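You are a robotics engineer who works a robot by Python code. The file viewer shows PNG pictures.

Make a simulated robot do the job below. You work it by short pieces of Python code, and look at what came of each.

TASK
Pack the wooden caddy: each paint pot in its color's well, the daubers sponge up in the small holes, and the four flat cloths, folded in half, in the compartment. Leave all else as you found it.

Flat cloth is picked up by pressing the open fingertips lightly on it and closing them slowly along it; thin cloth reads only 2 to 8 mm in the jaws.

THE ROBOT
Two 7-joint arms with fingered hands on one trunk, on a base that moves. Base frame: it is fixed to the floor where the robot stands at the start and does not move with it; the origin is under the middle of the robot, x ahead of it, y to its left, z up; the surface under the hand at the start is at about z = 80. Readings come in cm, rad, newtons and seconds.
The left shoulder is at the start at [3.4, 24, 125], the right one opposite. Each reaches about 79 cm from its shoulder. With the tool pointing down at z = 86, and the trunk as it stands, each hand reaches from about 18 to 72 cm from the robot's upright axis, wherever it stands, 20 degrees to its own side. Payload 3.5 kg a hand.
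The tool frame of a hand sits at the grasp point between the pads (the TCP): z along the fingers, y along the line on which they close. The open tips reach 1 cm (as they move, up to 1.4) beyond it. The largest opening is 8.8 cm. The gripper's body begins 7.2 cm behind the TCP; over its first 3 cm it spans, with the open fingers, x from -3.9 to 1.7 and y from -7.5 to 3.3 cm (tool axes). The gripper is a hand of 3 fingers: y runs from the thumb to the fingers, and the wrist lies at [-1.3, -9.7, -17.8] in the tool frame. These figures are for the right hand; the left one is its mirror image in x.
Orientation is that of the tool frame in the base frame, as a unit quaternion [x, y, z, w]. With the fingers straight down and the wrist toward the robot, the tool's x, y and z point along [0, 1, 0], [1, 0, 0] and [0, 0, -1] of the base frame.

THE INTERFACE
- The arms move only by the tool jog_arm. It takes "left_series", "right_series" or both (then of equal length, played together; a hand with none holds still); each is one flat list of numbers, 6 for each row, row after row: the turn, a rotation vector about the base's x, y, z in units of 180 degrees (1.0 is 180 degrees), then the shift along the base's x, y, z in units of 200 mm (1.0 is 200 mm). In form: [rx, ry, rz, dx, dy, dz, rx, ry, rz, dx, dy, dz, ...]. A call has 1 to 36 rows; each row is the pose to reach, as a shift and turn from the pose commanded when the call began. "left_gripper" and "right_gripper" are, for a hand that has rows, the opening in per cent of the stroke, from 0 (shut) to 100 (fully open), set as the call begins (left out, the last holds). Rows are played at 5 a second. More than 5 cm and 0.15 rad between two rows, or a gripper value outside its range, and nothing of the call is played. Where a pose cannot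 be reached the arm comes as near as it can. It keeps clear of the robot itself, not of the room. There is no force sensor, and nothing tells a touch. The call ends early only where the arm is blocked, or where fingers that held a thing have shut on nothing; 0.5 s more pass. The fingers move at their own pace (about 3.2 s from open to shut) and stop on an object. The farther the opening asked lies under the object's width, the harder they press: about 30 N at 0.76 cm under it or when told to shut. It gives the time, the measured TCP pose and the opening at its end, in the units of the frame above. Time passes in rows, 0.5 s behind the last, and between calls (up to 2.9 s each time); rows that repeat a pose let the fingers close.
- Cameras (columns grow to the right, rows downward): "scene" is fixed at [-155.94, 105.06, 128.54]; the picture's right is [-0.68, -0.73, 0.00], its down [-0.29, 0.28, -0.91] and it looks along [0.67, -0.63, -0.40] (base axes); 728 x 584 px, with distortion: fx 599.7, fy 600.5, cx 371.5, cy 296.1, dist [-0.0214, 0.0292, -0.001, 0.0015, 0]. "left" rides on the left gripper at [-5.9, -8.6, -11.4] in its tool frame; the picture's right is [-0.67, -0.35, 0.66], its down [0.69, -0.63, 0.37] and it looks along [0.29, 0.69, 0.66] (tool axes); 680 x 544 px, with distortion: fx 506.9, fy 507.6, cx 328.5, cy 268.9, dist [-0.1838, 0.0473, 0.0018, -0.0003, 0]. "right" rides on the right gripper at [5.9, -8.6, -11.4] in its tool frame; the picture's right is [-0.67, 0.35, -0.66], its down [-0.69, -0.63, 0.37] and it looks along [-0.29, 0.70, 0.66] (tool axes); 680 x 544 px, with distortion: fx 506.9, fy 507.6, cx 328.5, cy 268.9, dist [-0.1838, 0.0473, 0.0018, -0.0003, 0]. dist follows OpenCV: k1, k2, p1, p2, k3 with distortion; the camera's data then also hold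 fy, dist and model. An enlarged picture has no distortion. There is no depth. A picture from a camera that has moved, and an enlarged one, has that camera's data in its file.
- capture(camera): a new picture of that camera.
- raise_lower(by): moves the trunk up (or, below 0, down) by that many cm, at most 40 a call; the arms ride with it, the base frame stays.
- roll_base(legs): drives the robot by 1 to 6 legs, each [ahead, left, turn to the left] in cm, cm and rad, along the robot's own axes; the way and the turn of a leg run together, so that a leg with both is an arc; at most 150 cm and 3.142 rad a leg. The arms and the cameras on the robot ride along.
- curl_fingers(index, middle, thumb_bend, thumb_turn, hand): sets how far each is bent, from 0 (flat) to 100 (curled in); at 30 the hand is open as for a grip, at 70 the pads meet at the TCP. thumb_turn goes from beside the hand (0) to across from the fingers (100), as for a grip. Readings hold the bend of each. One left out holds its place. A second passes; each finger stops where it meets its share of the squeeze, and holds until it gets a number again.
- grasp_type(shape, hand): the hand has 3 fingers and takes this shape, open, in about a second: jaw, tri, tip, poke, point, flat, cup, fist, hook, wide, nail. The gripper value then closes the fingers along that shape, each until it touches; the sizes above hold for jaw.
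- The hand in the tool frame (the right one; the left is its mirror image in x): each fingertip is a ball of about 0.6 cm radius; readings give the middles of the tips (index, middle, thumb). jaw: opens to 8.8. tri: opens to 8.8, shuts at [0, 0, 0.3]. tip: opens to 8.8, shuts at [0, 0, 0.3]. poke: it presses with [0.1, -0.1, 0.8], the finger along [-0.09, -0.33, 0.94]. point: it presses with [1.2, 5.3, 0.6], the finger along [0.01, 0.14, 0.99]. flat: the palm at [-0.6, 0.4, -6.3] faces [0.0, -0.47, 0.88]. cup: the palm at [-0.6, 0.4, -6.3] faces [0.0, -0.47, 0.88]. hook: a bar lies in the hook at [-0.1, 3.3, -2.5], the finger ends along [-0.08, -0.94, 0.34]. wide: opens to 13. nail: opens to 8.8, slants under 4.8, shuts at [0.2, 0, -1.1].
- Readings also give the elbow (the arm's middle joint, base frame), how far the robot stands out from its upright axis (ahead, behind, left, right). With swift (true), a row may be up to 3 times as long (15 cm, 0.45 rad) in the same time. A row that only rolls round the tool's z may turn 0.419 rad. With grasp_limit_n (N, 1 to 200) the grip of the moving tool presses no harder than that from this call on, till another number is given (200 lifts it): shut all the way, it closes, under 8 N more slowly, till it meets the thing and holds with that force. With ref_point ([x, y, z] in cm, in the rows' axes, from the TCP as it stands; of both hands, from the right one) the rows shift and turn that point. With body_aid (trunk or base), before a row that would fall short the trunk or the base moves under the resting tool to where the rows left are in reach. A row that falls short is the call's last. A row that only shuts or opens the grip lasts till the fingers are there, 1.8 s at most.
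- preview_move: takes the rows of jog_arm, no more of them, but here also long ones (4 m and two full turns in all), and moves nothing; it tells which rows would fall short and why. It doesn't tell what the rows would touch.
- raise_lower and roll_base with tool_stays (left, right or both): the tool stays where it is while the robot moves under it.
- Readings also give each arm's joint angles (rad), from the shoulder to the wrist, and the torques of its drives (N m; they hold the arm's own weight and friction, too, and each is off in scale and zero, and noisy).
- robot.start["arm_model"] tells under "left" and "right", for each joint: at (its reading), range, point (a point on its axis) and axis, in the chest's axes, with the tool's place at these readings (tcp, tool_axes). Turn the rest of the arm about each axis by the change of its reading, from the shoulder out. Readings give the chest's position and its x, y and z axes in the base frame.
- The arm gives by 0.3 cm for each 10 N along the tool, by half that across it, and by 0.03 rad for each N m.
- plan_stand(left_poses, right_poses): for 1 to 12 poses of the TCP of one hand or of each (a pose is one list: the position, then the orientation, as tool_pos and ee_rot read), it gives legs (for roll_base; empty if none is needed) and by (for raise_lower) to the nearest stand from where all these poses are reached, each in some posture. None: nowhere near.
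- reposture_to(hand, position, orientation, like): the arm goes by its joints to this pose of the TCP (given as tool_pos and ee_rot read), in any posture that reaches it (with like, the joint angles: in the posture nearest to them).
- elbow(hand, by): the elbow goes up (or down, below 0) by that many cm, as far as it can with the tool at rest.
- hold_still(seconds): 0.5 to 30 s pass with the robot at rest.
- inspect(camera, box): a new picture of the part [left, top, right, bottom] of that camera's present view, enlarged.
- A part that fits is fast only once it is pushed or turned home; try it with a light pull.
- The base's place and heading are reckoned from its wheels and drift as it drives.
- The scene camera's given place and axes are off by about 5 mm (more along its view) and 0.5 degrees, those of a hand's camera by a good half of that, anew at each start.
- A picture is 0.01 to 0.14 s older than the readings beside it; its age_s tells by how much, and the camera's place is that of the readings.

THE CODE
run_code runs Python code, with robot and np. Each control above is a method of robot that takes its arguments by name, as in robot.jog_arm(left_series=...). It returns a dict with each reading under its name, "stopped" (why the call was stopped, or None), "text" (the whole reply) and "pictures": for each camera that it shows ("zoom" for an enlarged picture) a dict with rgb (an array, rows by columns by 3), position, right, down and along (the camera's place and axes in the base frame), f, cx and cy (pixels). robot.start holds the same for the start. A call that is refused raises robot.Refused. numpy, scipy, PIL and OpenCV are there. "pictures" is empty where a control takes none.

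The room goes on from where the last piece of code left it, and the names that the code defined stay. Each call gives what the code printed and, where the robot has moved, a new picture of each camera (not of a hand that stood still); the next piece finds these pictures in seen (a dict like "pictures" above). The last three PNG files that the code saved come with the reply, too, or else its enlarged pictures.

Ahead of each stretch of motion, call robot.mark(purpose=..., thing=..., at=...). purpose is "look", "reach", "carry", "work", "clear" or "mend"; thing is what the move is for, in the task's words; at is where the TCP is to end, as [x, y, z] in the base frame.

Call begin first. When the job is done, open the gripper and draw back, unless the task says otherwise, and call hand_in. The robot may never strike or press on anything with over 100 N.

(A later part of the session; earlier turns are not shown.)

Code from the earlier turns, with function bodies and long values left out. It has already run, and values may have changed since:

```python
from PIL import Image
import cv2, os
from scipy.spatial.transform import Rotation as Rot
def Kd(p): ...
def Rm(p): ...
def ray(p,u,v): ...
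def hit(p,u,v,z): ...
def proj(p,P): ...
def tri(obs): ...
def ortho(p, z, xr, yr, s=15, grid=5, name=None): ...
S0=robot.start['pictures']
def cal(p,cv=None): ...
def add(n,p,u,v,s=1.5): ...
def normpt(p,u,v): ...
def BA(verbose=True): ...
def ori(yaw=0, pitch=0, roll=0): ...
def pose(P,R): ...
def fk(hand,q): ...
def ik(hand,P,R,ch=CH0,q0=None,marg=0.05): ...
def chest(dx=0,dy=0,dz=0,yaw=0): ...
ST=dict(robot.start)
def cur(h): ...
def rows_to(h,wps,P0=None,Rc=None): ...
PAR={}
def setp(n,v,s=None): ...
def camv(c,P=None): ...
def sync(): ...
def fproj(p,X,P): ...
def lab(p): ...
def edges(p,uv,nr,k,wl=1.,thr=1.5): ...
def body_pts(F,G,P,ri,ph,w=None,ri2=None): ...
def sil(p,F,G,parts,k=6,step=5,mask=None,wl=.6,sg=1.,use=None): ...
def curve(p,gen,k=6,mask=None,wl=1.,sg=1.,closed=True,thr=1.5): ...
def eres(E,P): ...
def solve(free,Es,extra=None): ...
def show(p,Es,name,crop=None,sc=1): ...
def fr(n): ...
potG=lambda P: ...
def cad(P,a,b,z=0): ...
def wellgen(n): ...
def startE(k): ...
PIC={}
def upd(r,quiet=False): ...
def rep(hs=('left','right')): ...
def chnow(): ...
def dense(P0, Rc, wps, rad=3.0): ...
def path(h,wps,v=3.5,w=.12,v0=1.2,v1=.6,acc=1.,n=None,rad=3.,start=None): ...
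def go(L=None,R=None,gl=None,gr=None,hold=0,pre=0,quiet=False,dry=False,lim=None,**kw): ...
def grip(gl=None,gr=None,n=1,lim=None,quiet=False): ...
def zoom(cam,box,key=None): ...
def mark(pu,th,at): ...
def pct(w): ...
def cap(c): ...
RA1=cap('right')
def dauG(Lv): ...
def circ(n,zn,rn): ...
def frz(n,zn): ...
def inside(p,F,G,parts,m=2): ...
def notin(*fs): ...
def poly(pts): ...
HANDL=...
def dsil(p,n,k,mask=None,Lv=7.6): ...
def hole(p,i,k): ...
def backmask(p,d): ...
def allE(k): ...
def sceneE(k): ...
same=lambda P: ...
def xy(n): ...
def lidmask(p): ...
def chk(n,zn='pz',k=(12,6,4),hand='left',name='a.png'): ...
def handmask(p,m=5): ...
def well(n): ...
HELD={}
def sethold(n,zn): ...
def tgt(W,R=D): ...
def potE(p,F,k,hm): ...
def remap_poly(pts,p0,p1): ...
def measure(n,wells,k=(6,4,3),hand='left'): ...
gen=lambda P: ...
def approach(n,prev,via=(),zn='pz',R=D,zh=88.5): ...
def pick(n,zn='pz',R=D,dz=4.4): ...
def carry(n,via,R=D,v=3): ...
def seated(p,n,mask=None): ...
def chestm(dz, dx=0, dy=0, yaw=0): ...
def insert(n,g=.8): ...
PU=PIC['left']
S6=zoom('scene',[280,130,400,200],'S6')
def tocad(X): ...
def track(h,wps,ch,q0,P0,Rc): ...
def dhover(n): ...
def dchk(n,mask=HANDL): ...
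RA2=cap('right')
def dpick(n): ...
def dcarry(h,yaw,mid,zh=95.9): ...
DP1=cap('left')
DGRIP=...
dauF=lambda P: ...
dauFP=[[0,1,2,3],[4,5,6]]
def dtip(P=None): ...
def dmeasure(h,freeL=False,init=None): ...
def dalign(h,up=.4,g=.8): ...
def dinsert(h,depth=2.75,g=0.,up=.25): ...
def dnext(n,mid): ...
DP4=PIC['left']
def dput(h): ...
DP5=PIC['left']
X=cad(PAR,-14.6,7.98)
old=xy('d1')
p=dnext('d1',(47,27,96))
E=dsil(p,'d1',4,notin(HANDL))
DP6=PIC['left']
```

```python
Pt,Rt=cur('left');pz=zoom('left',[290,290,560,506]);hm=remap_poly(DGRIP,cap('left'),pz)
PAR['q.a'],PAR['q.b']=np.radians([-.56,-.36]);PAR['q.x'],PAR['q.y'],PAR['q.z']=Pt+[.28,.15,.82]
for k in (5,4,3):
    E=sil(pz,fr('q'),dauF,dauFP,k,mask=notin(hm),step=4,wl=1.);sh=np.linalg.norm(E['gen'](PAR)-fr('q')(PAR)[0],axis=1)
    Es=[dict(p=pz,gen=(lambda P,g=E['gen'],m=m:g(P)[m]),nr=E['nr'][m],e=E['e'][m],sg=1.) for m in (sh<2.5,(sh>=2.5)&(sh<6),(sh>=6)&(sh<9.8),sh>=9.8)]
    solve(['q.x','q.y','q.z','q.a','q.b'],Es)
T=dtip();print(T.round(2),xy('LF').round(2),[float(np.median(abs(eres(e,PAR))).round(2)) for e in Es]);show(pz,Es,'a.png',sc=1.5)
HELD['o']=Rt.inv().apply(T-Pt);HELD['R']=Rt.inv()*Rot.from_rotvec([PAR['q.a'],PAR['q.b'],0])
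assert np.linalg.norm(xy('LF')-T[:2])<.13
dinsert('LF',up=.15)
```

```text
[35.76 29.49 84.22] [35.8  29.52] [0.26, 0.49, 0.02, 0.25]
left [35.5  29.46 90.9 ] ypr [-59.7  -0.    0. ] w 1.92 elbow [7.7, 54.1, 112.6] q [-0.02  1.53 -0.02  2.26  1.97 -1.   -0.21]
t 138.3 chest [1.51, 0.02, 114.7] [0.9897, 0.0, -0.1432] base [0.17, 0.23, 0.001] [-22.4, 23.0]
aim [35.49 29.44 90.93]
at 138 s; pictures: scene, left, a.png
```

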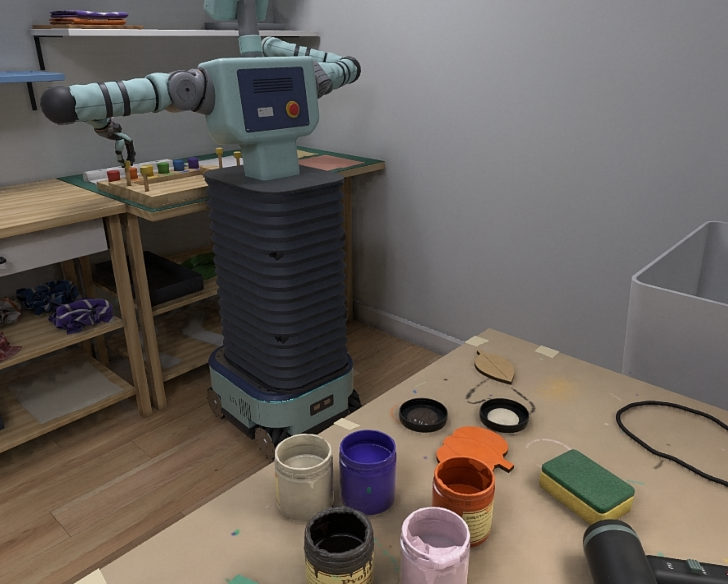

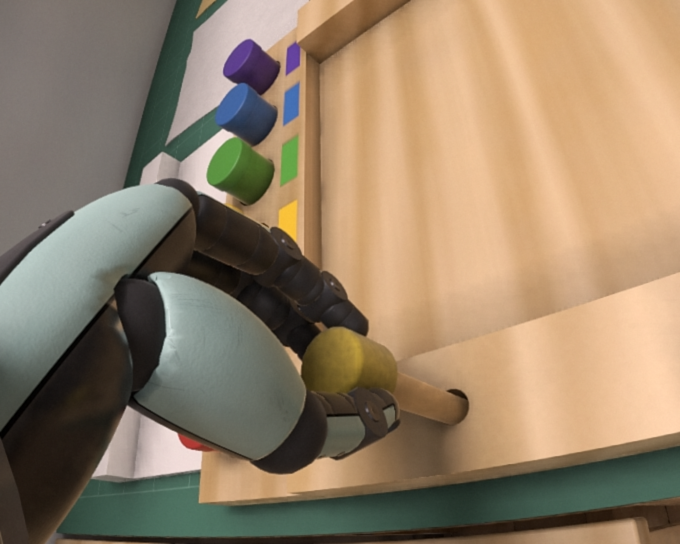

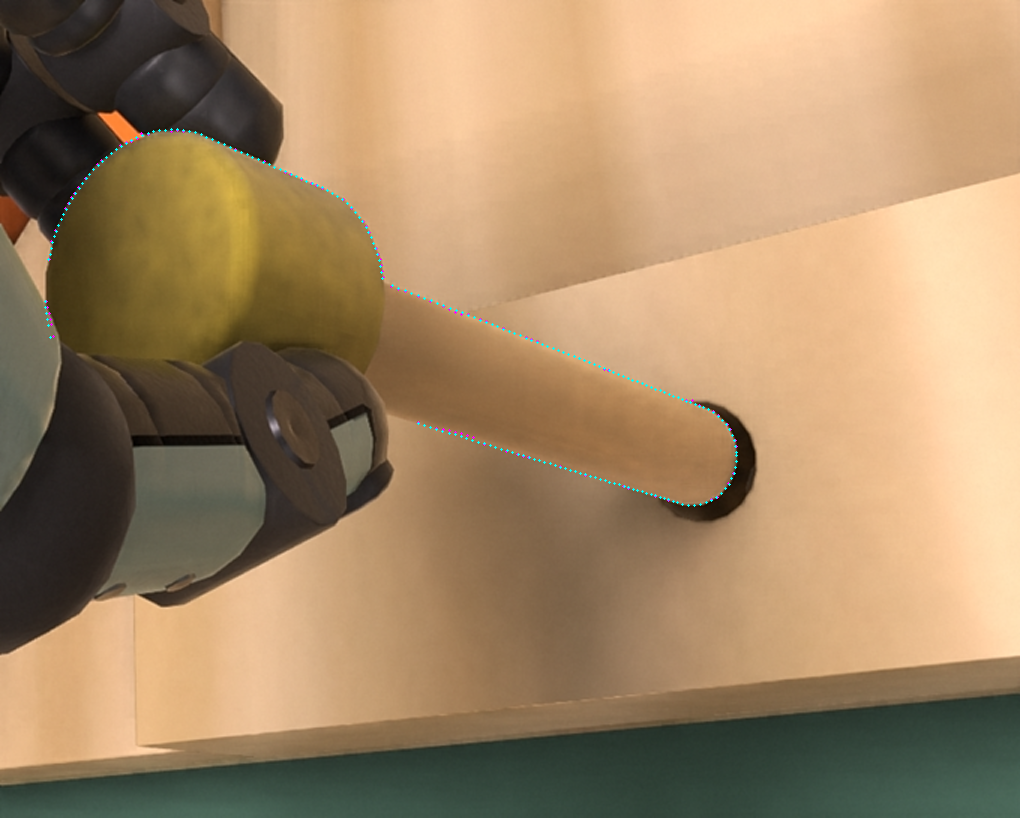

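```python
TZ=80.0
a=ortho(cal(DP1),TZ,(10,90),(-80,0),s=11);b=ortho(cal(RA2),TZ,(10,90),(-80,0),s=11)
Image.fromarray(a).save('a.png');Image.fromarray(b).save('b.png')
def cor(p,pts,z=TZ): return np.array([hit(cal(p),u,v,z)[:2] for u,v in pts]).round(1)
print('purple',cor(DP1,[(600,298),(485,37),(272,179)]),cor(DP4,[(406,324),(441,41)]),cor(RA2,[(117,501)]))
print('white',cor(RA2,[(80,60),(270,235),(134,453)]),cor(DP4,[(407,61),(233,136)]),cor(PU,[(357,82),(653,328)]),cor(S0['right'],[(191,196),(7,419)]))
print('yellow',cor(RA2,[(301,258),(183,478)]),cor(DP1,[(252,52),(247,175)]),cor(S0['right'],[(508,472)]),cor(DP4,[(241,108),(408,31)]))
print('orange',cor(DP1,[(465,14),(268,34),(270,153)]),cor(S6,[(258,331),(525,275),(275,229)]),cor(RA2,[(168,523)]))
print('mat',cor(DP1,[(126,149)]),cor(DP5,[(181,25),(680,322)]),cor(S6,[(636,267)]),cor(RA1,[(538,424)]))
print('compartment',[tocad(hit(cal(DP5),u,v,z)).round(2) for u,v,z in [(554,265,83.95),(545,276,83.95),(297,107,83.95),(642,328,83.95)]])
for z in (80.6,80.9,81.2): print(z,tocad(hit(cal(DP5),315,125,z)).round(2),tocad(hit(cal(DP6),348,85,z)).round(2))
for z in (86,87,88,89): print(z,cor(DP5,[(262,0),(251,30),(255,48),(290,82),(330,107),(366,109),(435,63),(510,0)],z).tolist(),cor(DP1,[(680,150),(658,185),(662,283)],z).tolist())
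```

```text
purple [[ 22.2 -12.1]
 [ 23.7 -36.7]
 [ 48.9 -35.9]] [[ 47.2 -10.8]
 [ 48.8 -35.7]] [[ 48.7 -35.6]]
white [[ 75.7  -8.5]
 [ 77.3 -33.4]
 [ 52.1 -34.7]] [[ 52.1 -34.7]
 [ 77.6 -33.4]] [[75.8 -8.5]
 [50.5 -9.8]] [[75.7 -8.6]
 [50.5 -9.8]]
yellow [[ 78.1 -37.6]
 [ 52.8 -39. ]] [[ 54.5 -63.3]
 [ 53.1 -39. ]] [[ 79.6 -62.6]] [[ 78.1 -37.8]
 [ 52.8 -38.7]]
orange [[ 24.6 -41.1]
 [ 51.2 -64.5]
 [ 49.4 -39.9]] [[ 24.5 -41.2]
 [ 26.4 -66.3]
 [ 51.3 -64.7]] [[ 49.5 -39.8]]
mat [[ 91.6 -69.3]] [[ 23.6 -71.9]
 [ 15.5  30.4]] [[ 23.3 -73.9]] [[ 77.6 -70.2]]
compartment [array([-33.01,   5.34,  83.95]), array([-32.34,   5.34,  83.95]), array([-32.27, -23.73,  83.95]), array([-33.  ,  10.46,  83.95])]
80.6 [-32.07 -24.9   80.6 ] [ -4.88 -25.16  80.6 ]
80.9 [-32.05 -24.4   80.9 ] [ -5.1  -24.72  80.9 ]
81.2 [-32.03 -23.91  81.2 ] [ -5.32 -24.27  81.2 ]
86 [[13.7, -22.9], [17.3, -19.5], [18.7, -15.1], [19.2, -3.5], [18.7, 4.4], [17.3, 8.2], [12.3, 10.8], [6.5, 12.4]] [[15.9, -14.9], [17.4, -13.7], [18.8, -9.4]]
87 [[14.0, -19.9], [17.4, -16.7], [18.7, -12.5], [19.2, -1.5], [18.8, 6.0], [17.4, 9.7], [12.7, 12.1], [7.1, 13.7]] [[16.0, -14.2], [17.4, -13.1], [18.7, -8.9]]
88 [[14.3, -16.9], [17.5, -13.8], [18.7, -9.9], [19.2, 0.6], [18.8, 7.7], [17.5, 11.1], [13.0, 13.5], [7.8, 14.9]] [[16.1, -13.6], [17.5, -12.5], [18.7, -8.5]]
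89 [[14.5, -13.9], [17.6, -11.0], [18.8, -7.3], [19.2, 2.6], [18.8, 9.3], [17.6, 12.6], [13.4, 14.8], [8.4, 16.2]] [[16.2, -12.9], [17.5, -11.9], [18.7, -8.1]]
at 138 s; pictures: a.png, b.png
```

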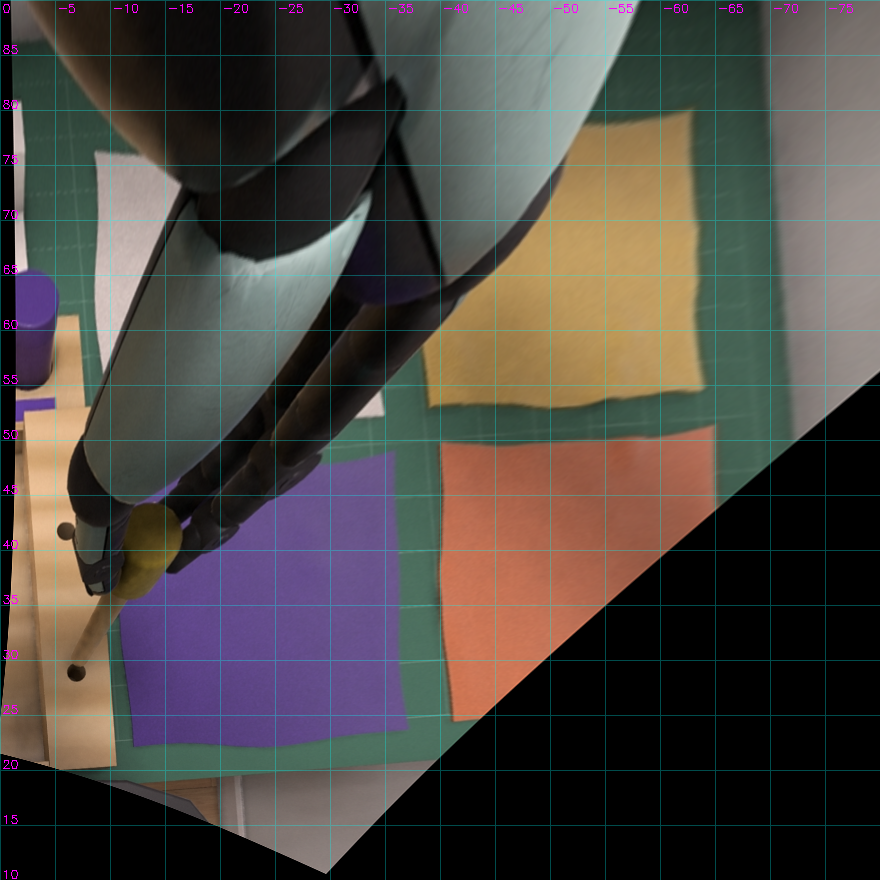

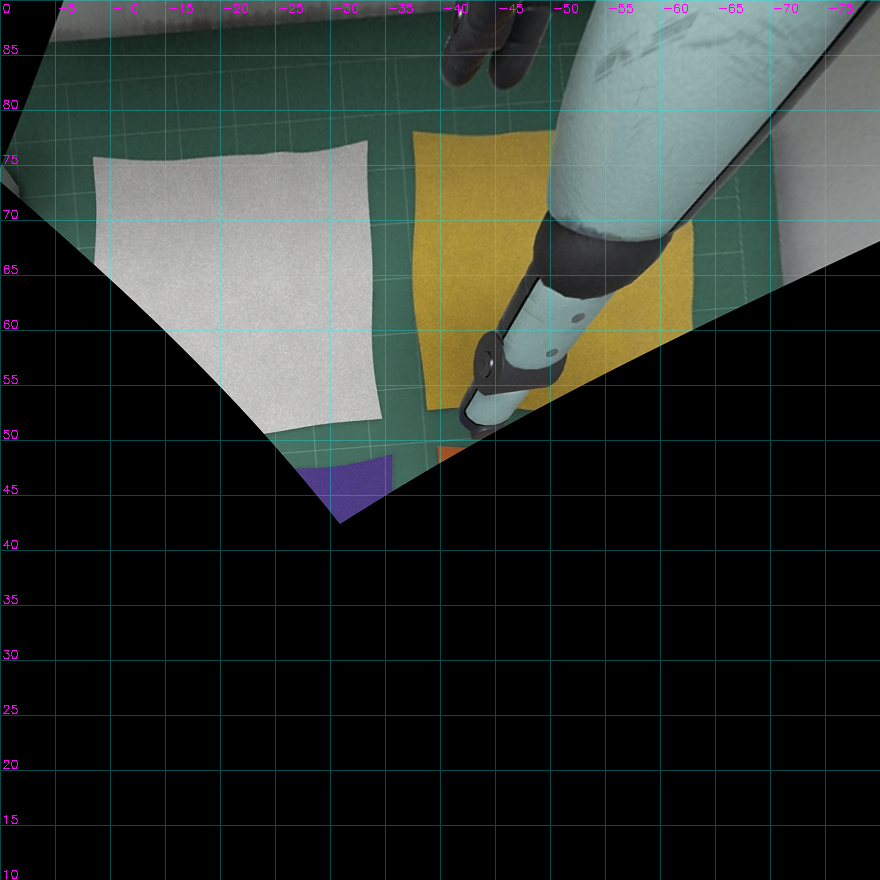

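```python
CL=dict(purple=[(22.2,-12.1),(23.7,-36.7),(48.8,-35.7),(47.2,-10.8)],white=[(50.5,-9.8),(52.1,-34.7),(77.4,-33.4),(75.7,-8.5)],
        orange=[(24.6,-41.1),(26.4,-66.3),(51.2,-64.6),(49.4,-39.9)],yellow=[(52.8,-38.9),(54.5,-63.3),(79.6,-62.6),(78.1,-37.7)])
def cframe(c):
    c=np.array(c,float);ctr=c.mean(0);u=(c[3]+c[2]-c[0]-c[1]);v=(c[0]+c[3]-c[1]-c[2]);yaw=(np.arctan2(u[1],u[0])+np.arctan2(-v[0],v[1]))/2
    return ctr,yaw
def pair(ctr,yaw,z,half=10.2,pitch=0):
    v=np.array([-np.sin(yaw),np.cos(yaw)]);R=ori(np.degrees(yaw),pitch)
    return (np.array([*(np.array(ctr[:2])+half*v),z]),R),(np.array([*(np.array(ctr[:2])-half*v),z]),R)
def chestm(dz,bx=0,by=0,yaw=0):
    t=[-19,-10,0,13];cx=np.interp(dz,t,[5.35,1.46,-1.48,-3.]);cz=np.interp(dz,t,[104.9,114.75,124.92,138]);b=np.radians(np.interp(dz,t,[15.7,8.25,2.8,0]))
    Rz=Rot.from_euler('z',yaw).as_matrix();return (Rz@[cx,-.2,cz]+[bx,by,0],Rz@Rot.from_euler('y',b).as_matrix())
QM=np.array([.8,.6,-.5,1.7,1.2,-1.7,1.3])
def test(ps,ch,tag=''):
    s=tag
    for h,(P,R) in zip(('left','right'),ps):
        q,e,pts=ik(h,P,R,ch,QM);s+=f' | {h[0]} e{e:.1f} q{q.round(1).tolist()} elb{pts[3].round(0).tolist()}'
    print(s)
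cy=PAR['c.yaw']
for st in [(0,-12,-2,0),(0,-12,-6,0),(-4,-14,-4,0)]:
    ch=chestm(*st);print(st)
    c,y=cframe(CL['purple']);test(pair(c,y,80.8),ch,'purple');test(pair(c+[8,0],y,97),ch,'lifted')
    test(pair(cad(PAR,-6.5,-9.35),cy,96),ch,'far start');test(pair(cad(PAR,-18,-9.35),cy,82.5,pitch=20),ch,'far end')
    test(pair(cad(PAR,-31,-9.35),cy,93),ch,'near start');test(pair(cad(PAR,-20,-9.35),cy,82.5,pitch=-25),ch,'near end')
for n,sts in dict(white=[(-5,-1,-16,0),(-10,-2,-12,0)],orange=[(0,-8,-24,-.26),(0,-6,-28,-.1),(0,-6,-28,0)],yellow=[(-10,1,-34,0),(-14,0,-31,0),(-14,-1,-29,-.08)]).items():
    for st in sts:
        c,y=cframe(CL[n]);test(pair(c,y,80.8),chestm(*st),f'{n} {st}')
```

```text
(0, -12, -2, 0)
purple | l e0.0 q[0.9, -0.1, -1.1, 0.9, 0.5, -1.5, 1.8] elb[12.0, 12.0, 105.0] | r e0.0 q[0.3, 0.8, -0.6, 1.6, 0.8, -1.0, 0.8] elb[1.0, -47.0, 105.0]
lifted | l e0.0 q[1.2, -0.1, -0.8, 1.0, 0.8, -1.7, 1.6] elb[17.0, 11.0, 113.0] | r e0.0 q[0.6, 0.8, -0.4, 1.6, 1.1, -1.4, 0.8] elb[8.0, -46.0, 110.0]
far start | l e0.0 q[0.7, 0.7, -0.5, 1.6, 1.0, -1.6, 1.2] elb[11.0, 38.0, 109.0] | r e0.0 q[1.1, 0.1, -0.8, 1.1, 0.8, -1.6, 1.4] elb[18.0, -22.0, 111.0]
far end | l e0.0 q[0.2, 0.8, -0.7, 1.9, -0.0, -1.1, 1.5] elb[-3.0, 41.0, 102.0] | r e0.0 q[0.7, 0.2, -1.2, 1.4, 0.1, -1.4, 1.9] elb[9.0, -27.0, 101.0]
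near start | l e0.3 q[-0.2, -0.1, -0.0, 2.5, 0.6, -2.0, 0.6] elb[-13.0, 19.0, 95.0] | r e0.0 q[0.4, 0.1, -1.0, 2.0, 0.7, -2.3, 1.8] elb[4.0, -25.0, 98.0]
near end | l e0.0 q[0.5, 0.7, -0.6, 1.6, 1.2, -1.7, 1.2] elb[5.0, 39.0, 104.0] | r e0.0 q[0.8, 0.0, -0.9, 1.1, 1.0, -1.7, 1.4] elb[13.0, -22.0, 105.0]
(0, -12, -6, 0)
purple | l e0.0 q[0.8, -0.0, -1.1, 1.1, 0.5, -1.5, 1.7] elb[12.0, 12.0, 103.0] | r e0.0 q[0.4, 0.8, -0.6, 1.6, 0.7, -1.1, 1.0] elb[2.0, -49.0, 104.0]
lifted | l e0.0 q[1.1, 0.0, -0.8, 1.2, 0.8, -1.8, 1.6] elb[18.0, 11.0, 111.0] | r e0.0 q[0.7, 0.8, -0.5, 1.6, 1.1, -1.5, 0.9] elb[9.0, -49.0, 109.0]
far start | l e0.0 q[0.7, 0.8, -0.5, 1.6, 1.0, -1.5, 1.1] elb[9.0, 36.0, 109.0] | r e0.0 q[1.2, -0.0, -0.8, 0.9, 0.8, -1.5, 1.4] elb[18.0, -22.0, 113.0]
far end | l e0.0 q[0.1, 0.8, -0.6, 1.8, 0.0, -0.9, 1.4] elb[-6.0, 38.0, 102.0] | r e0.0 q[0.7, 0.1, -1.2, 1.3, 0.1, -1.4, 1.9] elb[10.0, -27.0, 102.0]
near start | l e0.0 q[-0.1, 0.7, -0.2, 2.5, 0.8, -1.8, 1.2] elb[-12.0, 37.0, 102.0] | r e0.0 q[0.5, -0.0, -1.0, 1.9, 0.6, -2.3, 1.9] elb[5.0, -26.0, 98.0]
near end | l e0.0 q[0.4, 0.8, -0.6, 1.6, 1.2, -1.7, 1.1] elb[4.0, 36.0, 105.0] | r e0.0 q[0.9, -0.1, -0.9, 1.0, 1.0, -1.7, 1.4] elb[14.0, -22.0, 106.0]
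(-4, -14, -4, 0)
purple | l e0.0 q[0.9, -0.0, -1.0, 1.2, 0.5, -1.6, 1.8] elb[12.0, 13.0, 101.0] | r e0.0 q[0.4, 0.8, -0.5, 1.7, 0.8, -1.2, 0.9] elb[1.0, -49.0, 101.0]
lifted | l e0.0 q[1.3, -0.0, -0.8, 1.1, 0.9, -1.8, 1.6] elb[18.0, 11.0, 110.0] | r e0.0 q[0.7, 0.8, -0.4, 1.6, 1.2, -1.6, 0.9] elb[9.0, -47.0, 107.0]
far start | l e0.0 q[0.8, 0.8, -0.4, 1.6, 1.1, -1.6, 1.1] elb[11.0, 37.0, 106.0] | r e0.0 q[1.2, 0.1, -0.8, 1.0, 0.9, -1.6, 1.4] elb[19.0, -22.0, 110.0]
far end | l e0.0 q[0.2, 0.8, -0.6, 2.0, 0.1, -1.1, 1.4] elb[-5.0, 40.0, 99.0] | r e0.0 q[0.8, 0.2, -1.1, 1.5, 0.1, -1.5, 1.8] elb[10.0, -28.0, 98.0]
near start | l e1.8 q[0.0, 0.3, -0.0, 2.5, 1.0, -2.2, 1.1] elb[-9.0, 28.0, 91.0] | r e0.0 q[0.5, -0.1, -0.9, 2.0, 0.7, -2.5, 1.8] elb[3.0, -23.0, 94.0]
near end | l e0.0 q[0.5, 0.8, -0.6, 1.7, 1.3, -1.8, 1.3] elb[5.0, 38.0, 102.0] | r e0.0 q[1.0, 0.0, -0.8, 1.1, 1.1, -1.9, 1.5] elb[14.0, -23.0, 102.0]
white (-5, -1, -16, 0) | l e0.0 q[1.1, 0.2, -0.9, 0.8, 0.7, -1.1, 1.2] elb[30.0, 5.0, 105.0] | r e0.0 q[1.0, 0.4, -0.7, 0.9, 0.8, -1.0, 0.9] elb[29.0, -45.0, 104.0]
white (-10, -2, -12, 0) | l e0.0 q[1.2, 0.1, -0.8, 0.9, 0.7, -1.3, 1.3] elb[32.0, 8.0, 101.0] | r e0.0 q[1.0, 0.5, -0.6, 1.1, 0.9, -1.2, 0.9] elb[29.0, -46.0, 99.0]
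orange (0, -8, -24, -0.26) | l e0.0 q[0.8, -0.1, -1.0, 1.0, 0.5, -1.6, 2.0] elb[19.0, -15.0, 104.0] | r e0.0 q[0.6, 0.7, -0.6, 1.3, 1.0, -0.9, 0.4] elb[1.0, -68.0, 105.0]
orange (0, -6, -28, -0.1) | l e0.0 q[0.8, -0.1, -1.1, 1.1, 0.5, -1.6, 1.9] elb[18.0, -16.0, 103.0] | r e0.0 q[0.3, 0.8, -0.6, 1.6, 0.8, -0.9, 0.7] elb[2.0, -74.0, 105.0]
orange (0, -6, -28, 0) | l e0.0 q[0.9, -0.2, -1.1, 0.9, 0.4, -1.5, 1.9] elb[16.0, -16.0, 105.0] | r e0.0 q[0.2, 0.9, -0.5, 1.7, 0.8, -0.9, 0.8] elb[3.0, -75.0, 106.0]
yellow (-10, 1, -34, 0) | l e0.0 q[1.4, -0.1, -0.9, 0.5, 0.7, -1.2, 1.3] elb[34.0, -22.0, 104.0] | r e0.0 q[0.9, 0.7, -0.6, 1.2, 1.0, -1.2, 0.7] elb[30.0, -71.0, 99.0]
yellow (-14, 0, -31, 0) | l e0.0 q[1.5, -0.1, -0.8, 0.6, 0.8, -1.3, 1.4] elb[35.0, -20.0, 102.0] | r e0.0 q[0.9, 0.8, -0.4, 1.3, 1.1, -1.3, 0.7] elb[30.0, -71.0, 96.0]
yellow (-14, -1, -29, -0.08) | l e0.0 q[1.5, -0.0, -0.8, 0.6, 0.8, -1.4, 1.4] elb[36.0, -20.0, 102.0] | r e0.0 q[1.1, 0.7, -0.5, 1.1, 1.1, -1.3, 0.6] elb[29.0, -68.0, 97.0]
at 138 s; pictures: none, as the robot has not moved
```

```python
C0={k:PAR[k] for k in ['c.x','c.y','c.yaw','c.z']}
CLc={n:np.array([tocad([x,y,0])[:2] for x,y in c]) for n,c in CL.items()}
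def cloth(n): return cad(PAR,CLc[n][:,0],CLc[n][:,1])[:,:2]
P0=cur('left')[0]
mark('clear','dauber',P0+[0,0,10])
grip(gl=pct(5.4),quiet=True)
upd(robot.raise_lower(by=10),True)
c,y=cframe(cloth('purple'));(PL,RL),(PR,RR)=pair(c,y,86)
mark('reach','purple cloth',PL-[0,0,5])
upd(robot.roll_base(legs=[[-13,-5,0]]))
go(L=[((33,2,99),ori(-15),4),(PL+[0,-.5,10],RL,3),(PL,RL)],R=[(PR+[0,0,8],RR,4),(PR,RR)],gl=pct(5.5),gr=pct(5.5))
```

```text
left [ 22.28  24.54 100.98] ypr [-59.7  -0.1   0. ] w 5.35 elbow [-5.4, 48.9, 123.5] q [ 0.22  1.54 -0.36  2.16  1.99 -0.97 -0.24]
right [ 36.85 -35.89 116.02] ypr [ 0.3 -0.4  0.2] w 8.77 elbow [5.5, -55.2, 128.5] q [ 1.11  1.43 -0.78  1.94  1.71 -1.54  1.26]
t 143.7 chest [-14.64, -4.98, 124.91] [0.9989, 0.0014, -0.0467] base [-12.96, -5.12, 0.006] [-32.4, 13.0]
left [ 35.07 -13.66  86.  ] ypr [ 3.2 -0.2  0. ] w 5.44 elbow [14.8, 13.79, 107.7] q [ 1.    0.06 -1.19  1.23  0.75 -1.65  1.92]
right [ 36.12 -34.04  85.95] ypr [ 2.8 -0.2  0.1] w 5.6 elbow [4.6, -52.5, 112.5] q [ 0.6   1.06 -0.94  1.75  0.84 -1.02  1.23]
t 148.1 chest [-14.34, -5.13, 124.92] [0.9988, 0.0015, -0.049] base [-12.94, -5.11, 0.006] [-32.4, 13.0]
at 148 s; pictures: scene, right, left
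```

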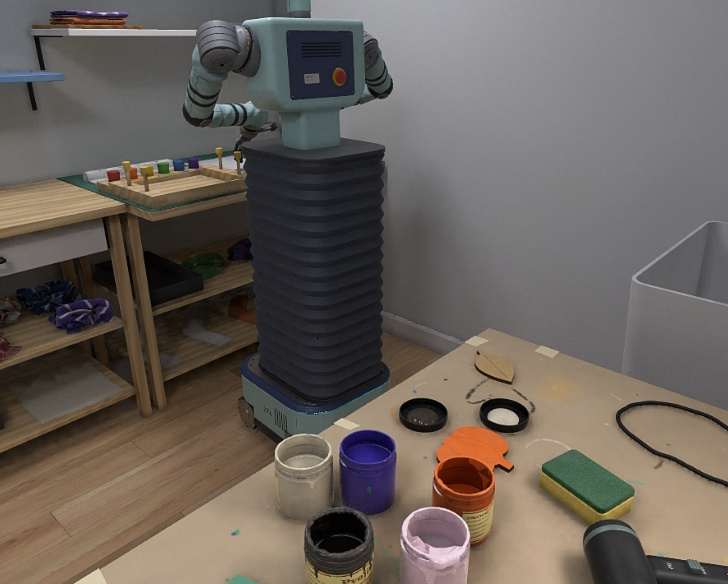

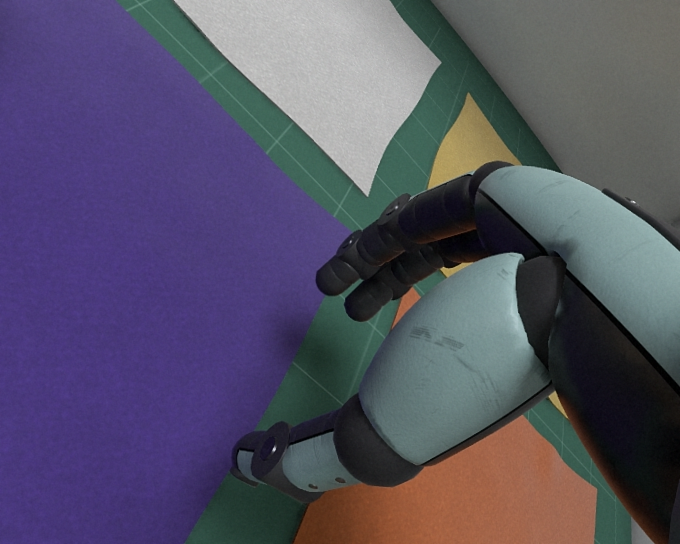

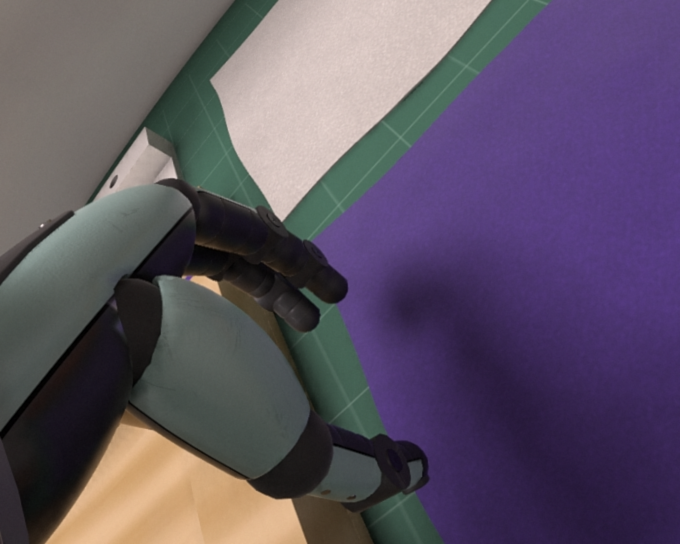

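```python
pl,pr=cap('left'),cap('right')
print('white NR,FR',cor(pr,[(369,196),(441,63)]),'exp',cloth('white')[[1,2]].round(1),'yellow FL',cor(pr,[(469,93)]),cloth('yellow')[3].round(1))
print('white FL',cor(pl,[(211,79)]),cloth('white')[3].round(1),'rack',cor(pl,[(147,127)],83.27))
def both(z,xr,yr,s=20,name='a.png',marks=()):
    ims=[]
    for p in (PIC['left'],PIC['right']):
        im=ortho(cal(p),z,xr,yr,s=s)
        for m in marks:
            m=np.atleast_2d(m);q=np.stack([(yr[1]-m[:,1])*s,(xr[1]-m[:,0])*s],1).round().astype(np.int32)
            if len(q)>1: cv2.polylines(im,[q],True,(255,255,255),1)
            else: cv2.circle(im,tuple(int(v) for v in q[0]),4,(255,0,0),1)
        ims.append(im)
    Image.fromarray(np.hstack(ims)).save(name)
both(TZ,(25,60),(-44,-4),s=18,marks=[cloth('purple'),cloth('white'),cur('left')[0],cur('right')[0]])
```

```text
white NR,FR [[ 52.6 -34.7]
 [ 77.5 -33.3]] exp [[ 52.1 -34.7]
 [ 77.4 -33.4]] yellow FL [[ 78.8 -37.6]] [ 78.1 -37.7]
white FL [[76.1 -8.5]] [75.7 -8.5] rack [[72.5 -1.9]]
at 148 s; pictures: a.png
```

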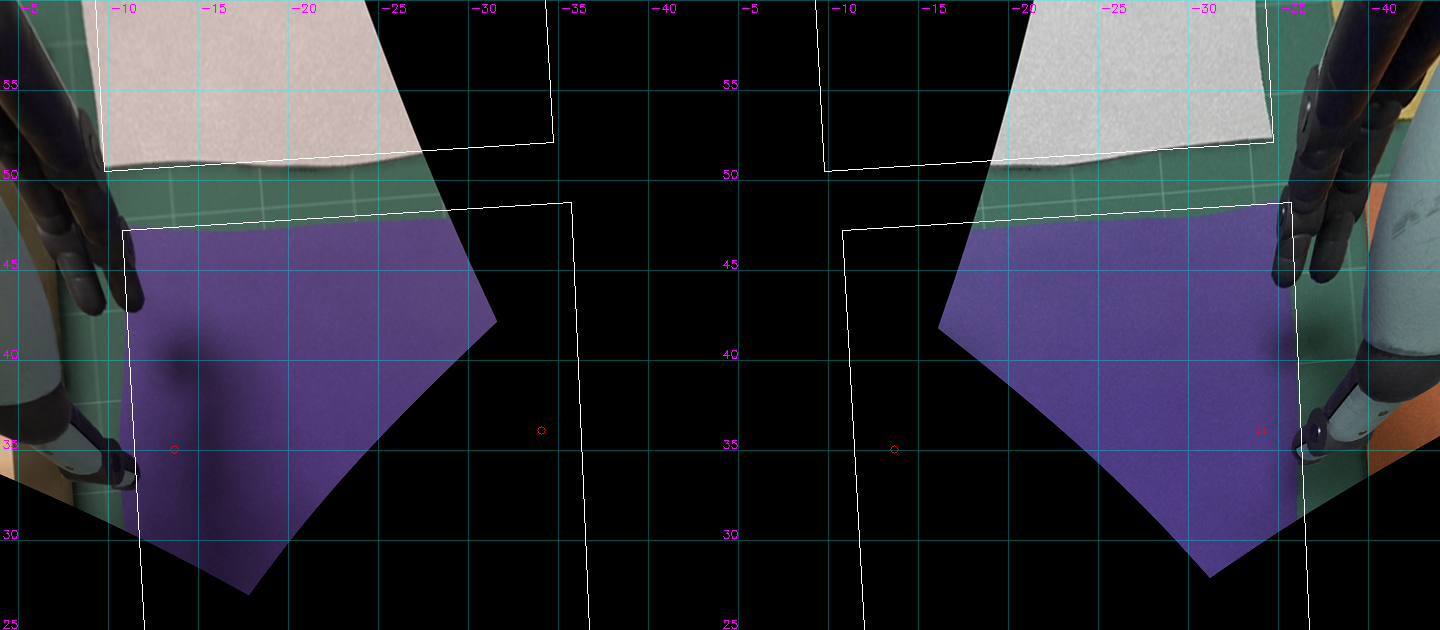

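```python
T0={h:np.array(ST[h+'_joint torques']) for h in('left','right')}
PL=np.array([34.9,-13.4,80.8]);PR=np.array([36.0,-33.4,80.8])
mark('reach','purple cloth',PL)
go(L=[(PL,RL)],R=[(PR,RR)],v=1.5,v1=.25,acc=.35)
for h in('left','right'): print(h,ST[h+'_fingertips'],ST[h+'_bend'],(np.array(ST[h+'_joint torques'])-T0[h]).round(2))
```

```text
left [ 34.84 -13.39  81.04] ypr [3.1 0.4 0.1] w 5.47 elbow [13.9, 12.8, 106.8] q [ 0.97  0.02 -1.28  1.08  0.65 -1.46  1.91]
right [ 35.99 -33.41  81.04] ypr [ 3.3  0.2 -0.3] w 5.58 elbow [4.6, -50.6, 109.5] q [ 0.56  0.95 -0.96  1.62  0.71 -0.92  1.2 ]
t 149.8 chest [-14.54, -5.07, 124.92] [0.9989, 0.0014, -0.0473] base [-12.94, -5.11, 0.006] [-32.4, 13.0]
left [[-0.55, 3.38, 0.33], [0.91, 3.39, 0.24], [0.16, -3.42, 0.31]] [45.0, 45.0, 45.0, 100.0] [-2.06 -0.06 -1.51 -2.5   0.85  0.16 -0.06]
right [[0.42, 3.32, 0.3], [-0.9, 3.36, 0.3], [-0.01, -3.39, 0.24]] [45.0, 45.0, 44.0, 99.0] [-4.97 -1.72 -1.93 -0.78  0.52 -0.1   0.02]
at 150 s; pictures: scene, right, left
```

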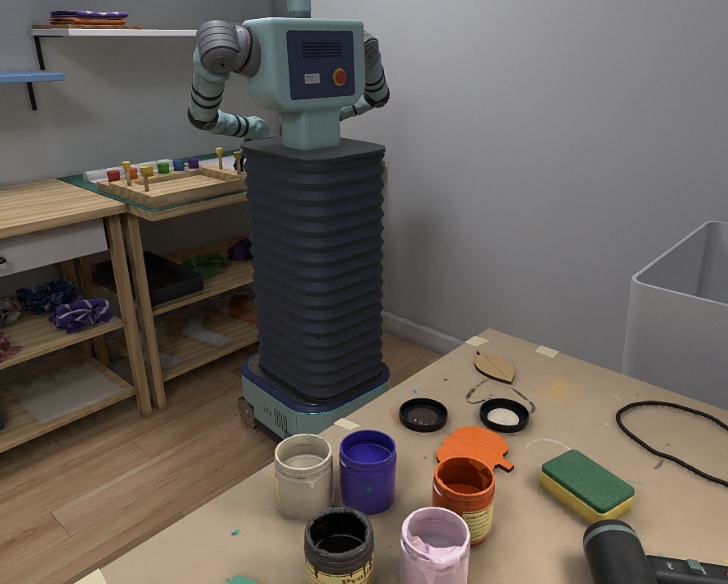

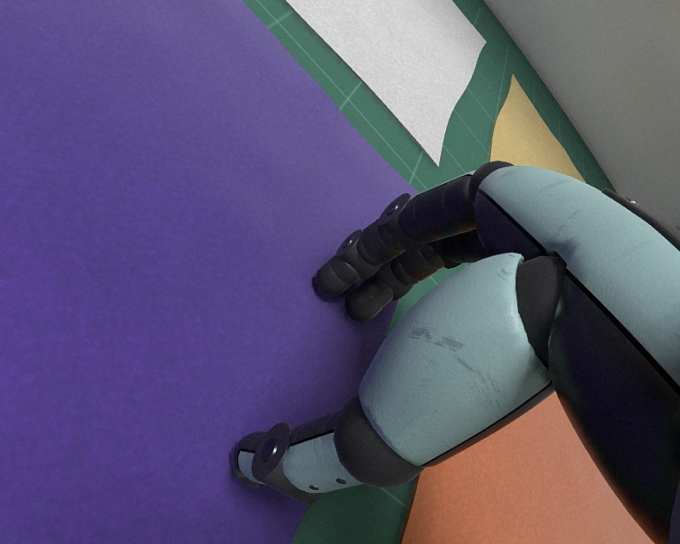

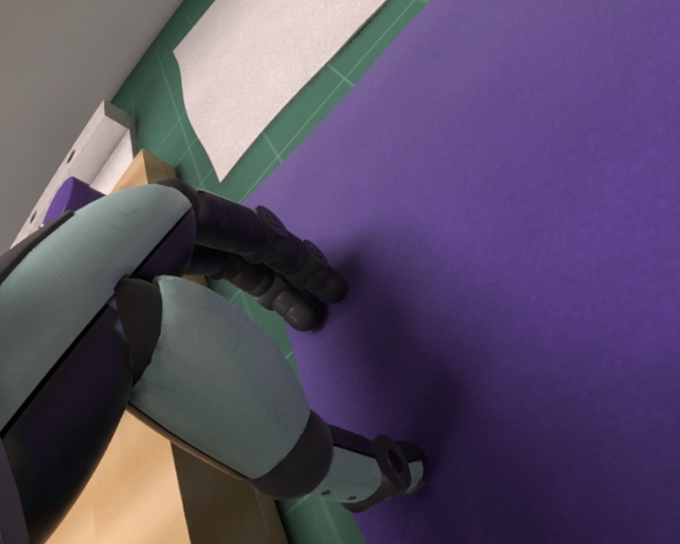

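```python
mark('work','purple cloth',cur('left')[0])
grip(gl=0,gr=0,lim=20,n=13)
for h in('left','right'): print(h,ST[h+'_fingertips'],ST[h+'_bend'])
zoom('left',[250,230,560,478]);zoom('right',[130,230,440,478]);
```

```text
STOPPED: stopped in row 4 (left hand): the held thing left the tool; the commanded pose is now the measured one
left [ 34.76 -13.45  81.12] ypr [ 3.1  0.2 -0. ] w 0.5 elbow [13.9, 12.8, 106.7] q [ 0.97  0.02 -1.28  1.09  0.66 -1.47  1.91]
right [ 36.18 -33.3   81.43] ypr [3.2 0.3 0.2] w 0.0 elbow [4.6, -50.7, 109.6] q [ 0.56  0.96 -0.95  1.63  0.71 -0.92  1.2 ]
t 153.5 chest [-14.44, -5.07, 124.9] [0.9988, 0.0014, -0.0482] base [-12.94, -5.11, 0.006] [-32.4, 13.0]
left [[-0.5, 0.19, 0.28], [0.97, 2.87, 0.37], [0.11, -0.48, 0.29]] [70.0, 49.0, 70.0, 100.0]
right [[0.47, -0.14, 0.19], [-0.88, 0.31, 0.05], [0.1, -1.18, 0.25]] [71.0, 72.0, 65.0, 100.0]
at 154 s; pictures: scene, right, left, 285_zoom.png, 286_zoom.png
```

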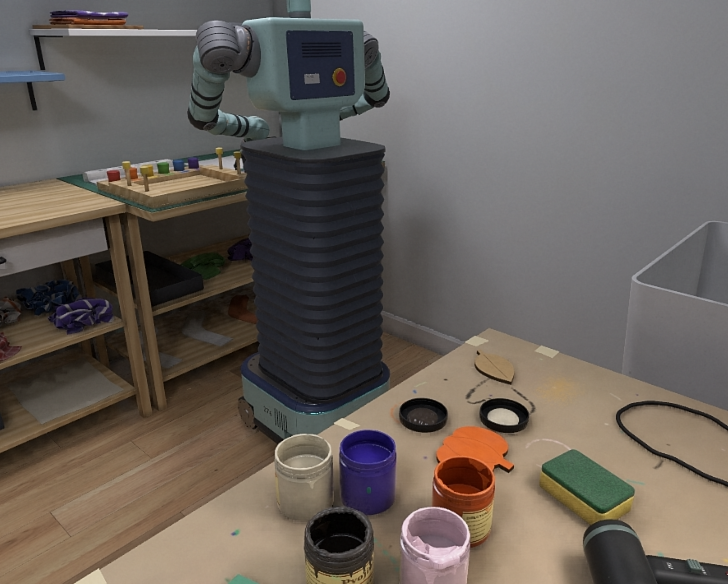

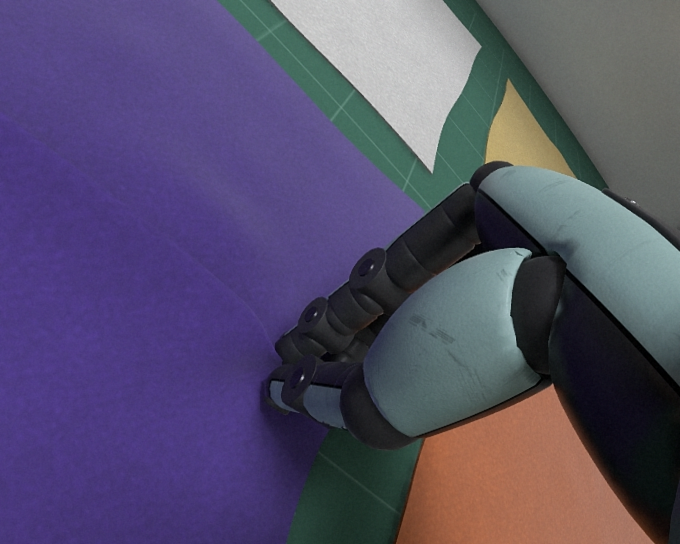

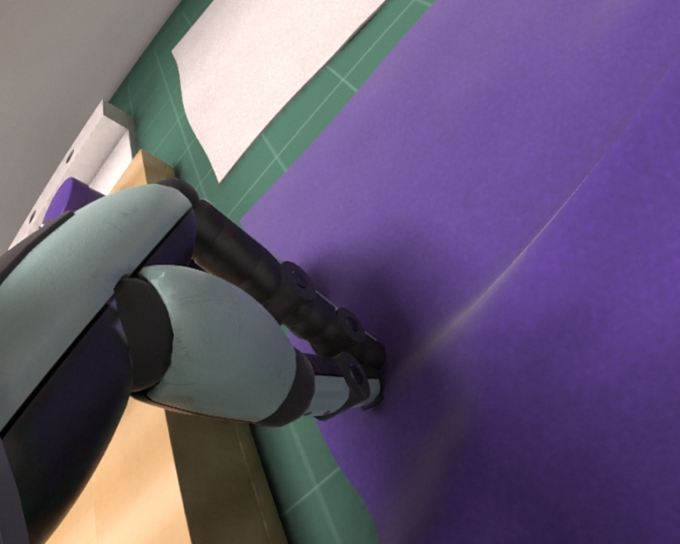

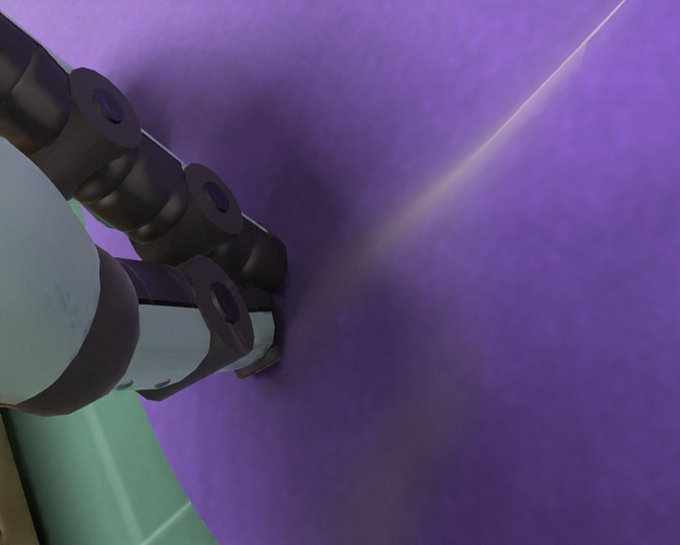

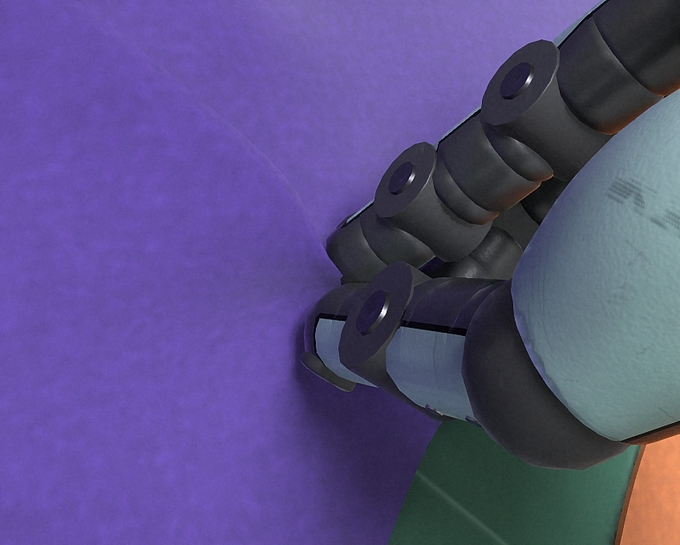

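```python
pl,pr=cap('left'),cap('right')
both(TZ,(25,55),(-42,-6),s=18,marks=[cloth('purple'),cur('left')[0],cur('right')[0]])
PL,RL=cur('left');PR,RR=cur('right')
mark('work','purple cloth',PL+[0,0,2])
go(L=[(PL+[0,0,2.2],RL)],R=[(PR+[0,0,1.9],RR)],v=.8,v0=.4)
for h in('left','right'): print(h,ST[h+'_fingertips'],ST[h+'_bend'])
```

```text
left [ 34.89 -13.4   83.17] ypr [3.1 0.1 0.1] w 0.0 elbow [14.3, 13.5, 107.0] q [ 0.98  0.04 -1.24  1.16  0.69 -1.56  1.91]
right [ 36.15 -33.29  83.12] ypr [ 3.3  0.3 -0. ] w 0.0 elbow [4.5, -51.31, 110.5] q [ 0.57  0.99 -0.94  1.68  0.75 -0.97  1.22]
t 154.7 chest [-14.33, -5.11, 124.9] [0.9988, 0.0015, -0.0491] base [-12.94, -5.11, 0.006] [-32.4, 13.0]
left [[-0.52, 0.36, 0.39], [0.9, 1.59, 0.29], [0.09, -0.36, 0.26]] [69.0, 61.0, 70.0, 100.0]
right [[0.62, -0.07, 0.19], [-0.88, 0.31, 0.05], [0.09, -1.02, 0.28]] [71.0, 71.0, 66.0, 100.0]
at 155 s; pictures: scene, right, left, a.png
```

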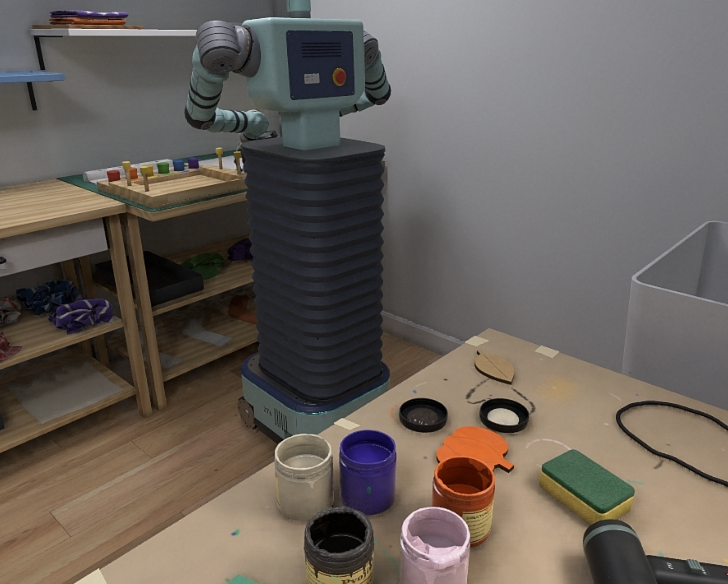

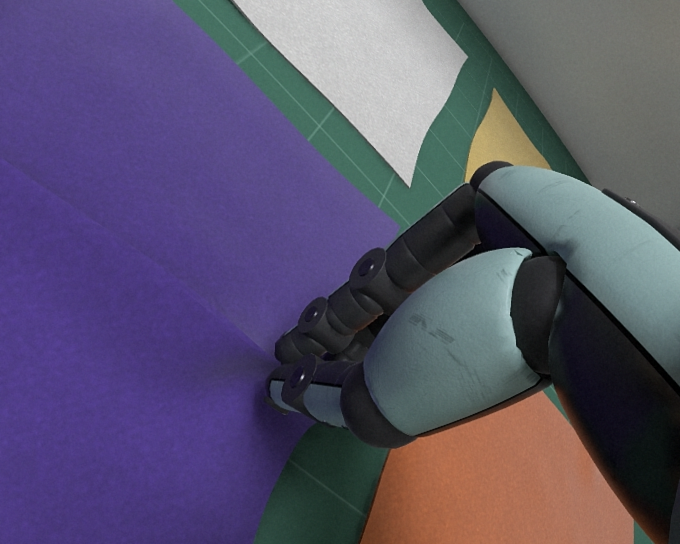

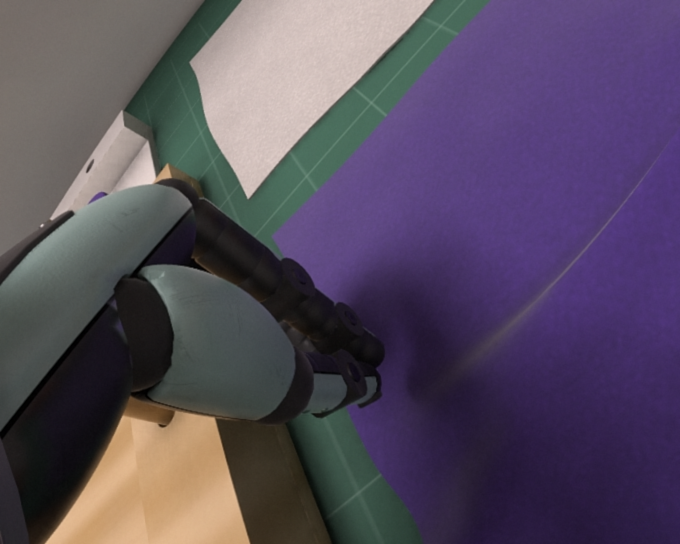

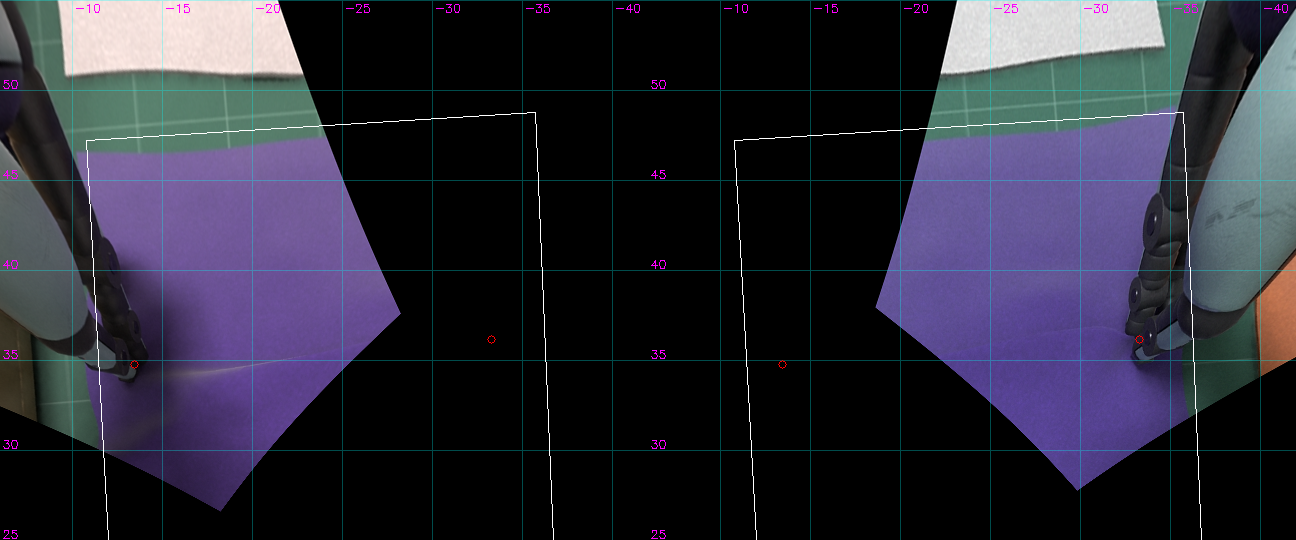

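```python
pl,pr=cap('left'),cap('right')
def enh(p,box,name,g=.6):
    z=zoom(p,box);a=z['rgb'].astype(float);l=cv2.cvtColor(z['rgb'],cv2.COLOR_RGB2LAB);l[...,0]=cv2.createCLAHE(3.,(3,3)).apply(l[...,0]);Image.fromarray(cv2.cvtColor(l,cv2.COLOR_LAB2RGB)).save(name);return z
enh('right',[170,280,400,464],'a.png');enh('left',[250,180,680,524],'b.png')
both(TZ,(25,55),(-42,-6),s=18,name='c.png',marks=[cloth('purple'),cur('left')[0],cur('right')[0]])
```

```text
at 155 s; pictures: a.png, b.png, c.png
```

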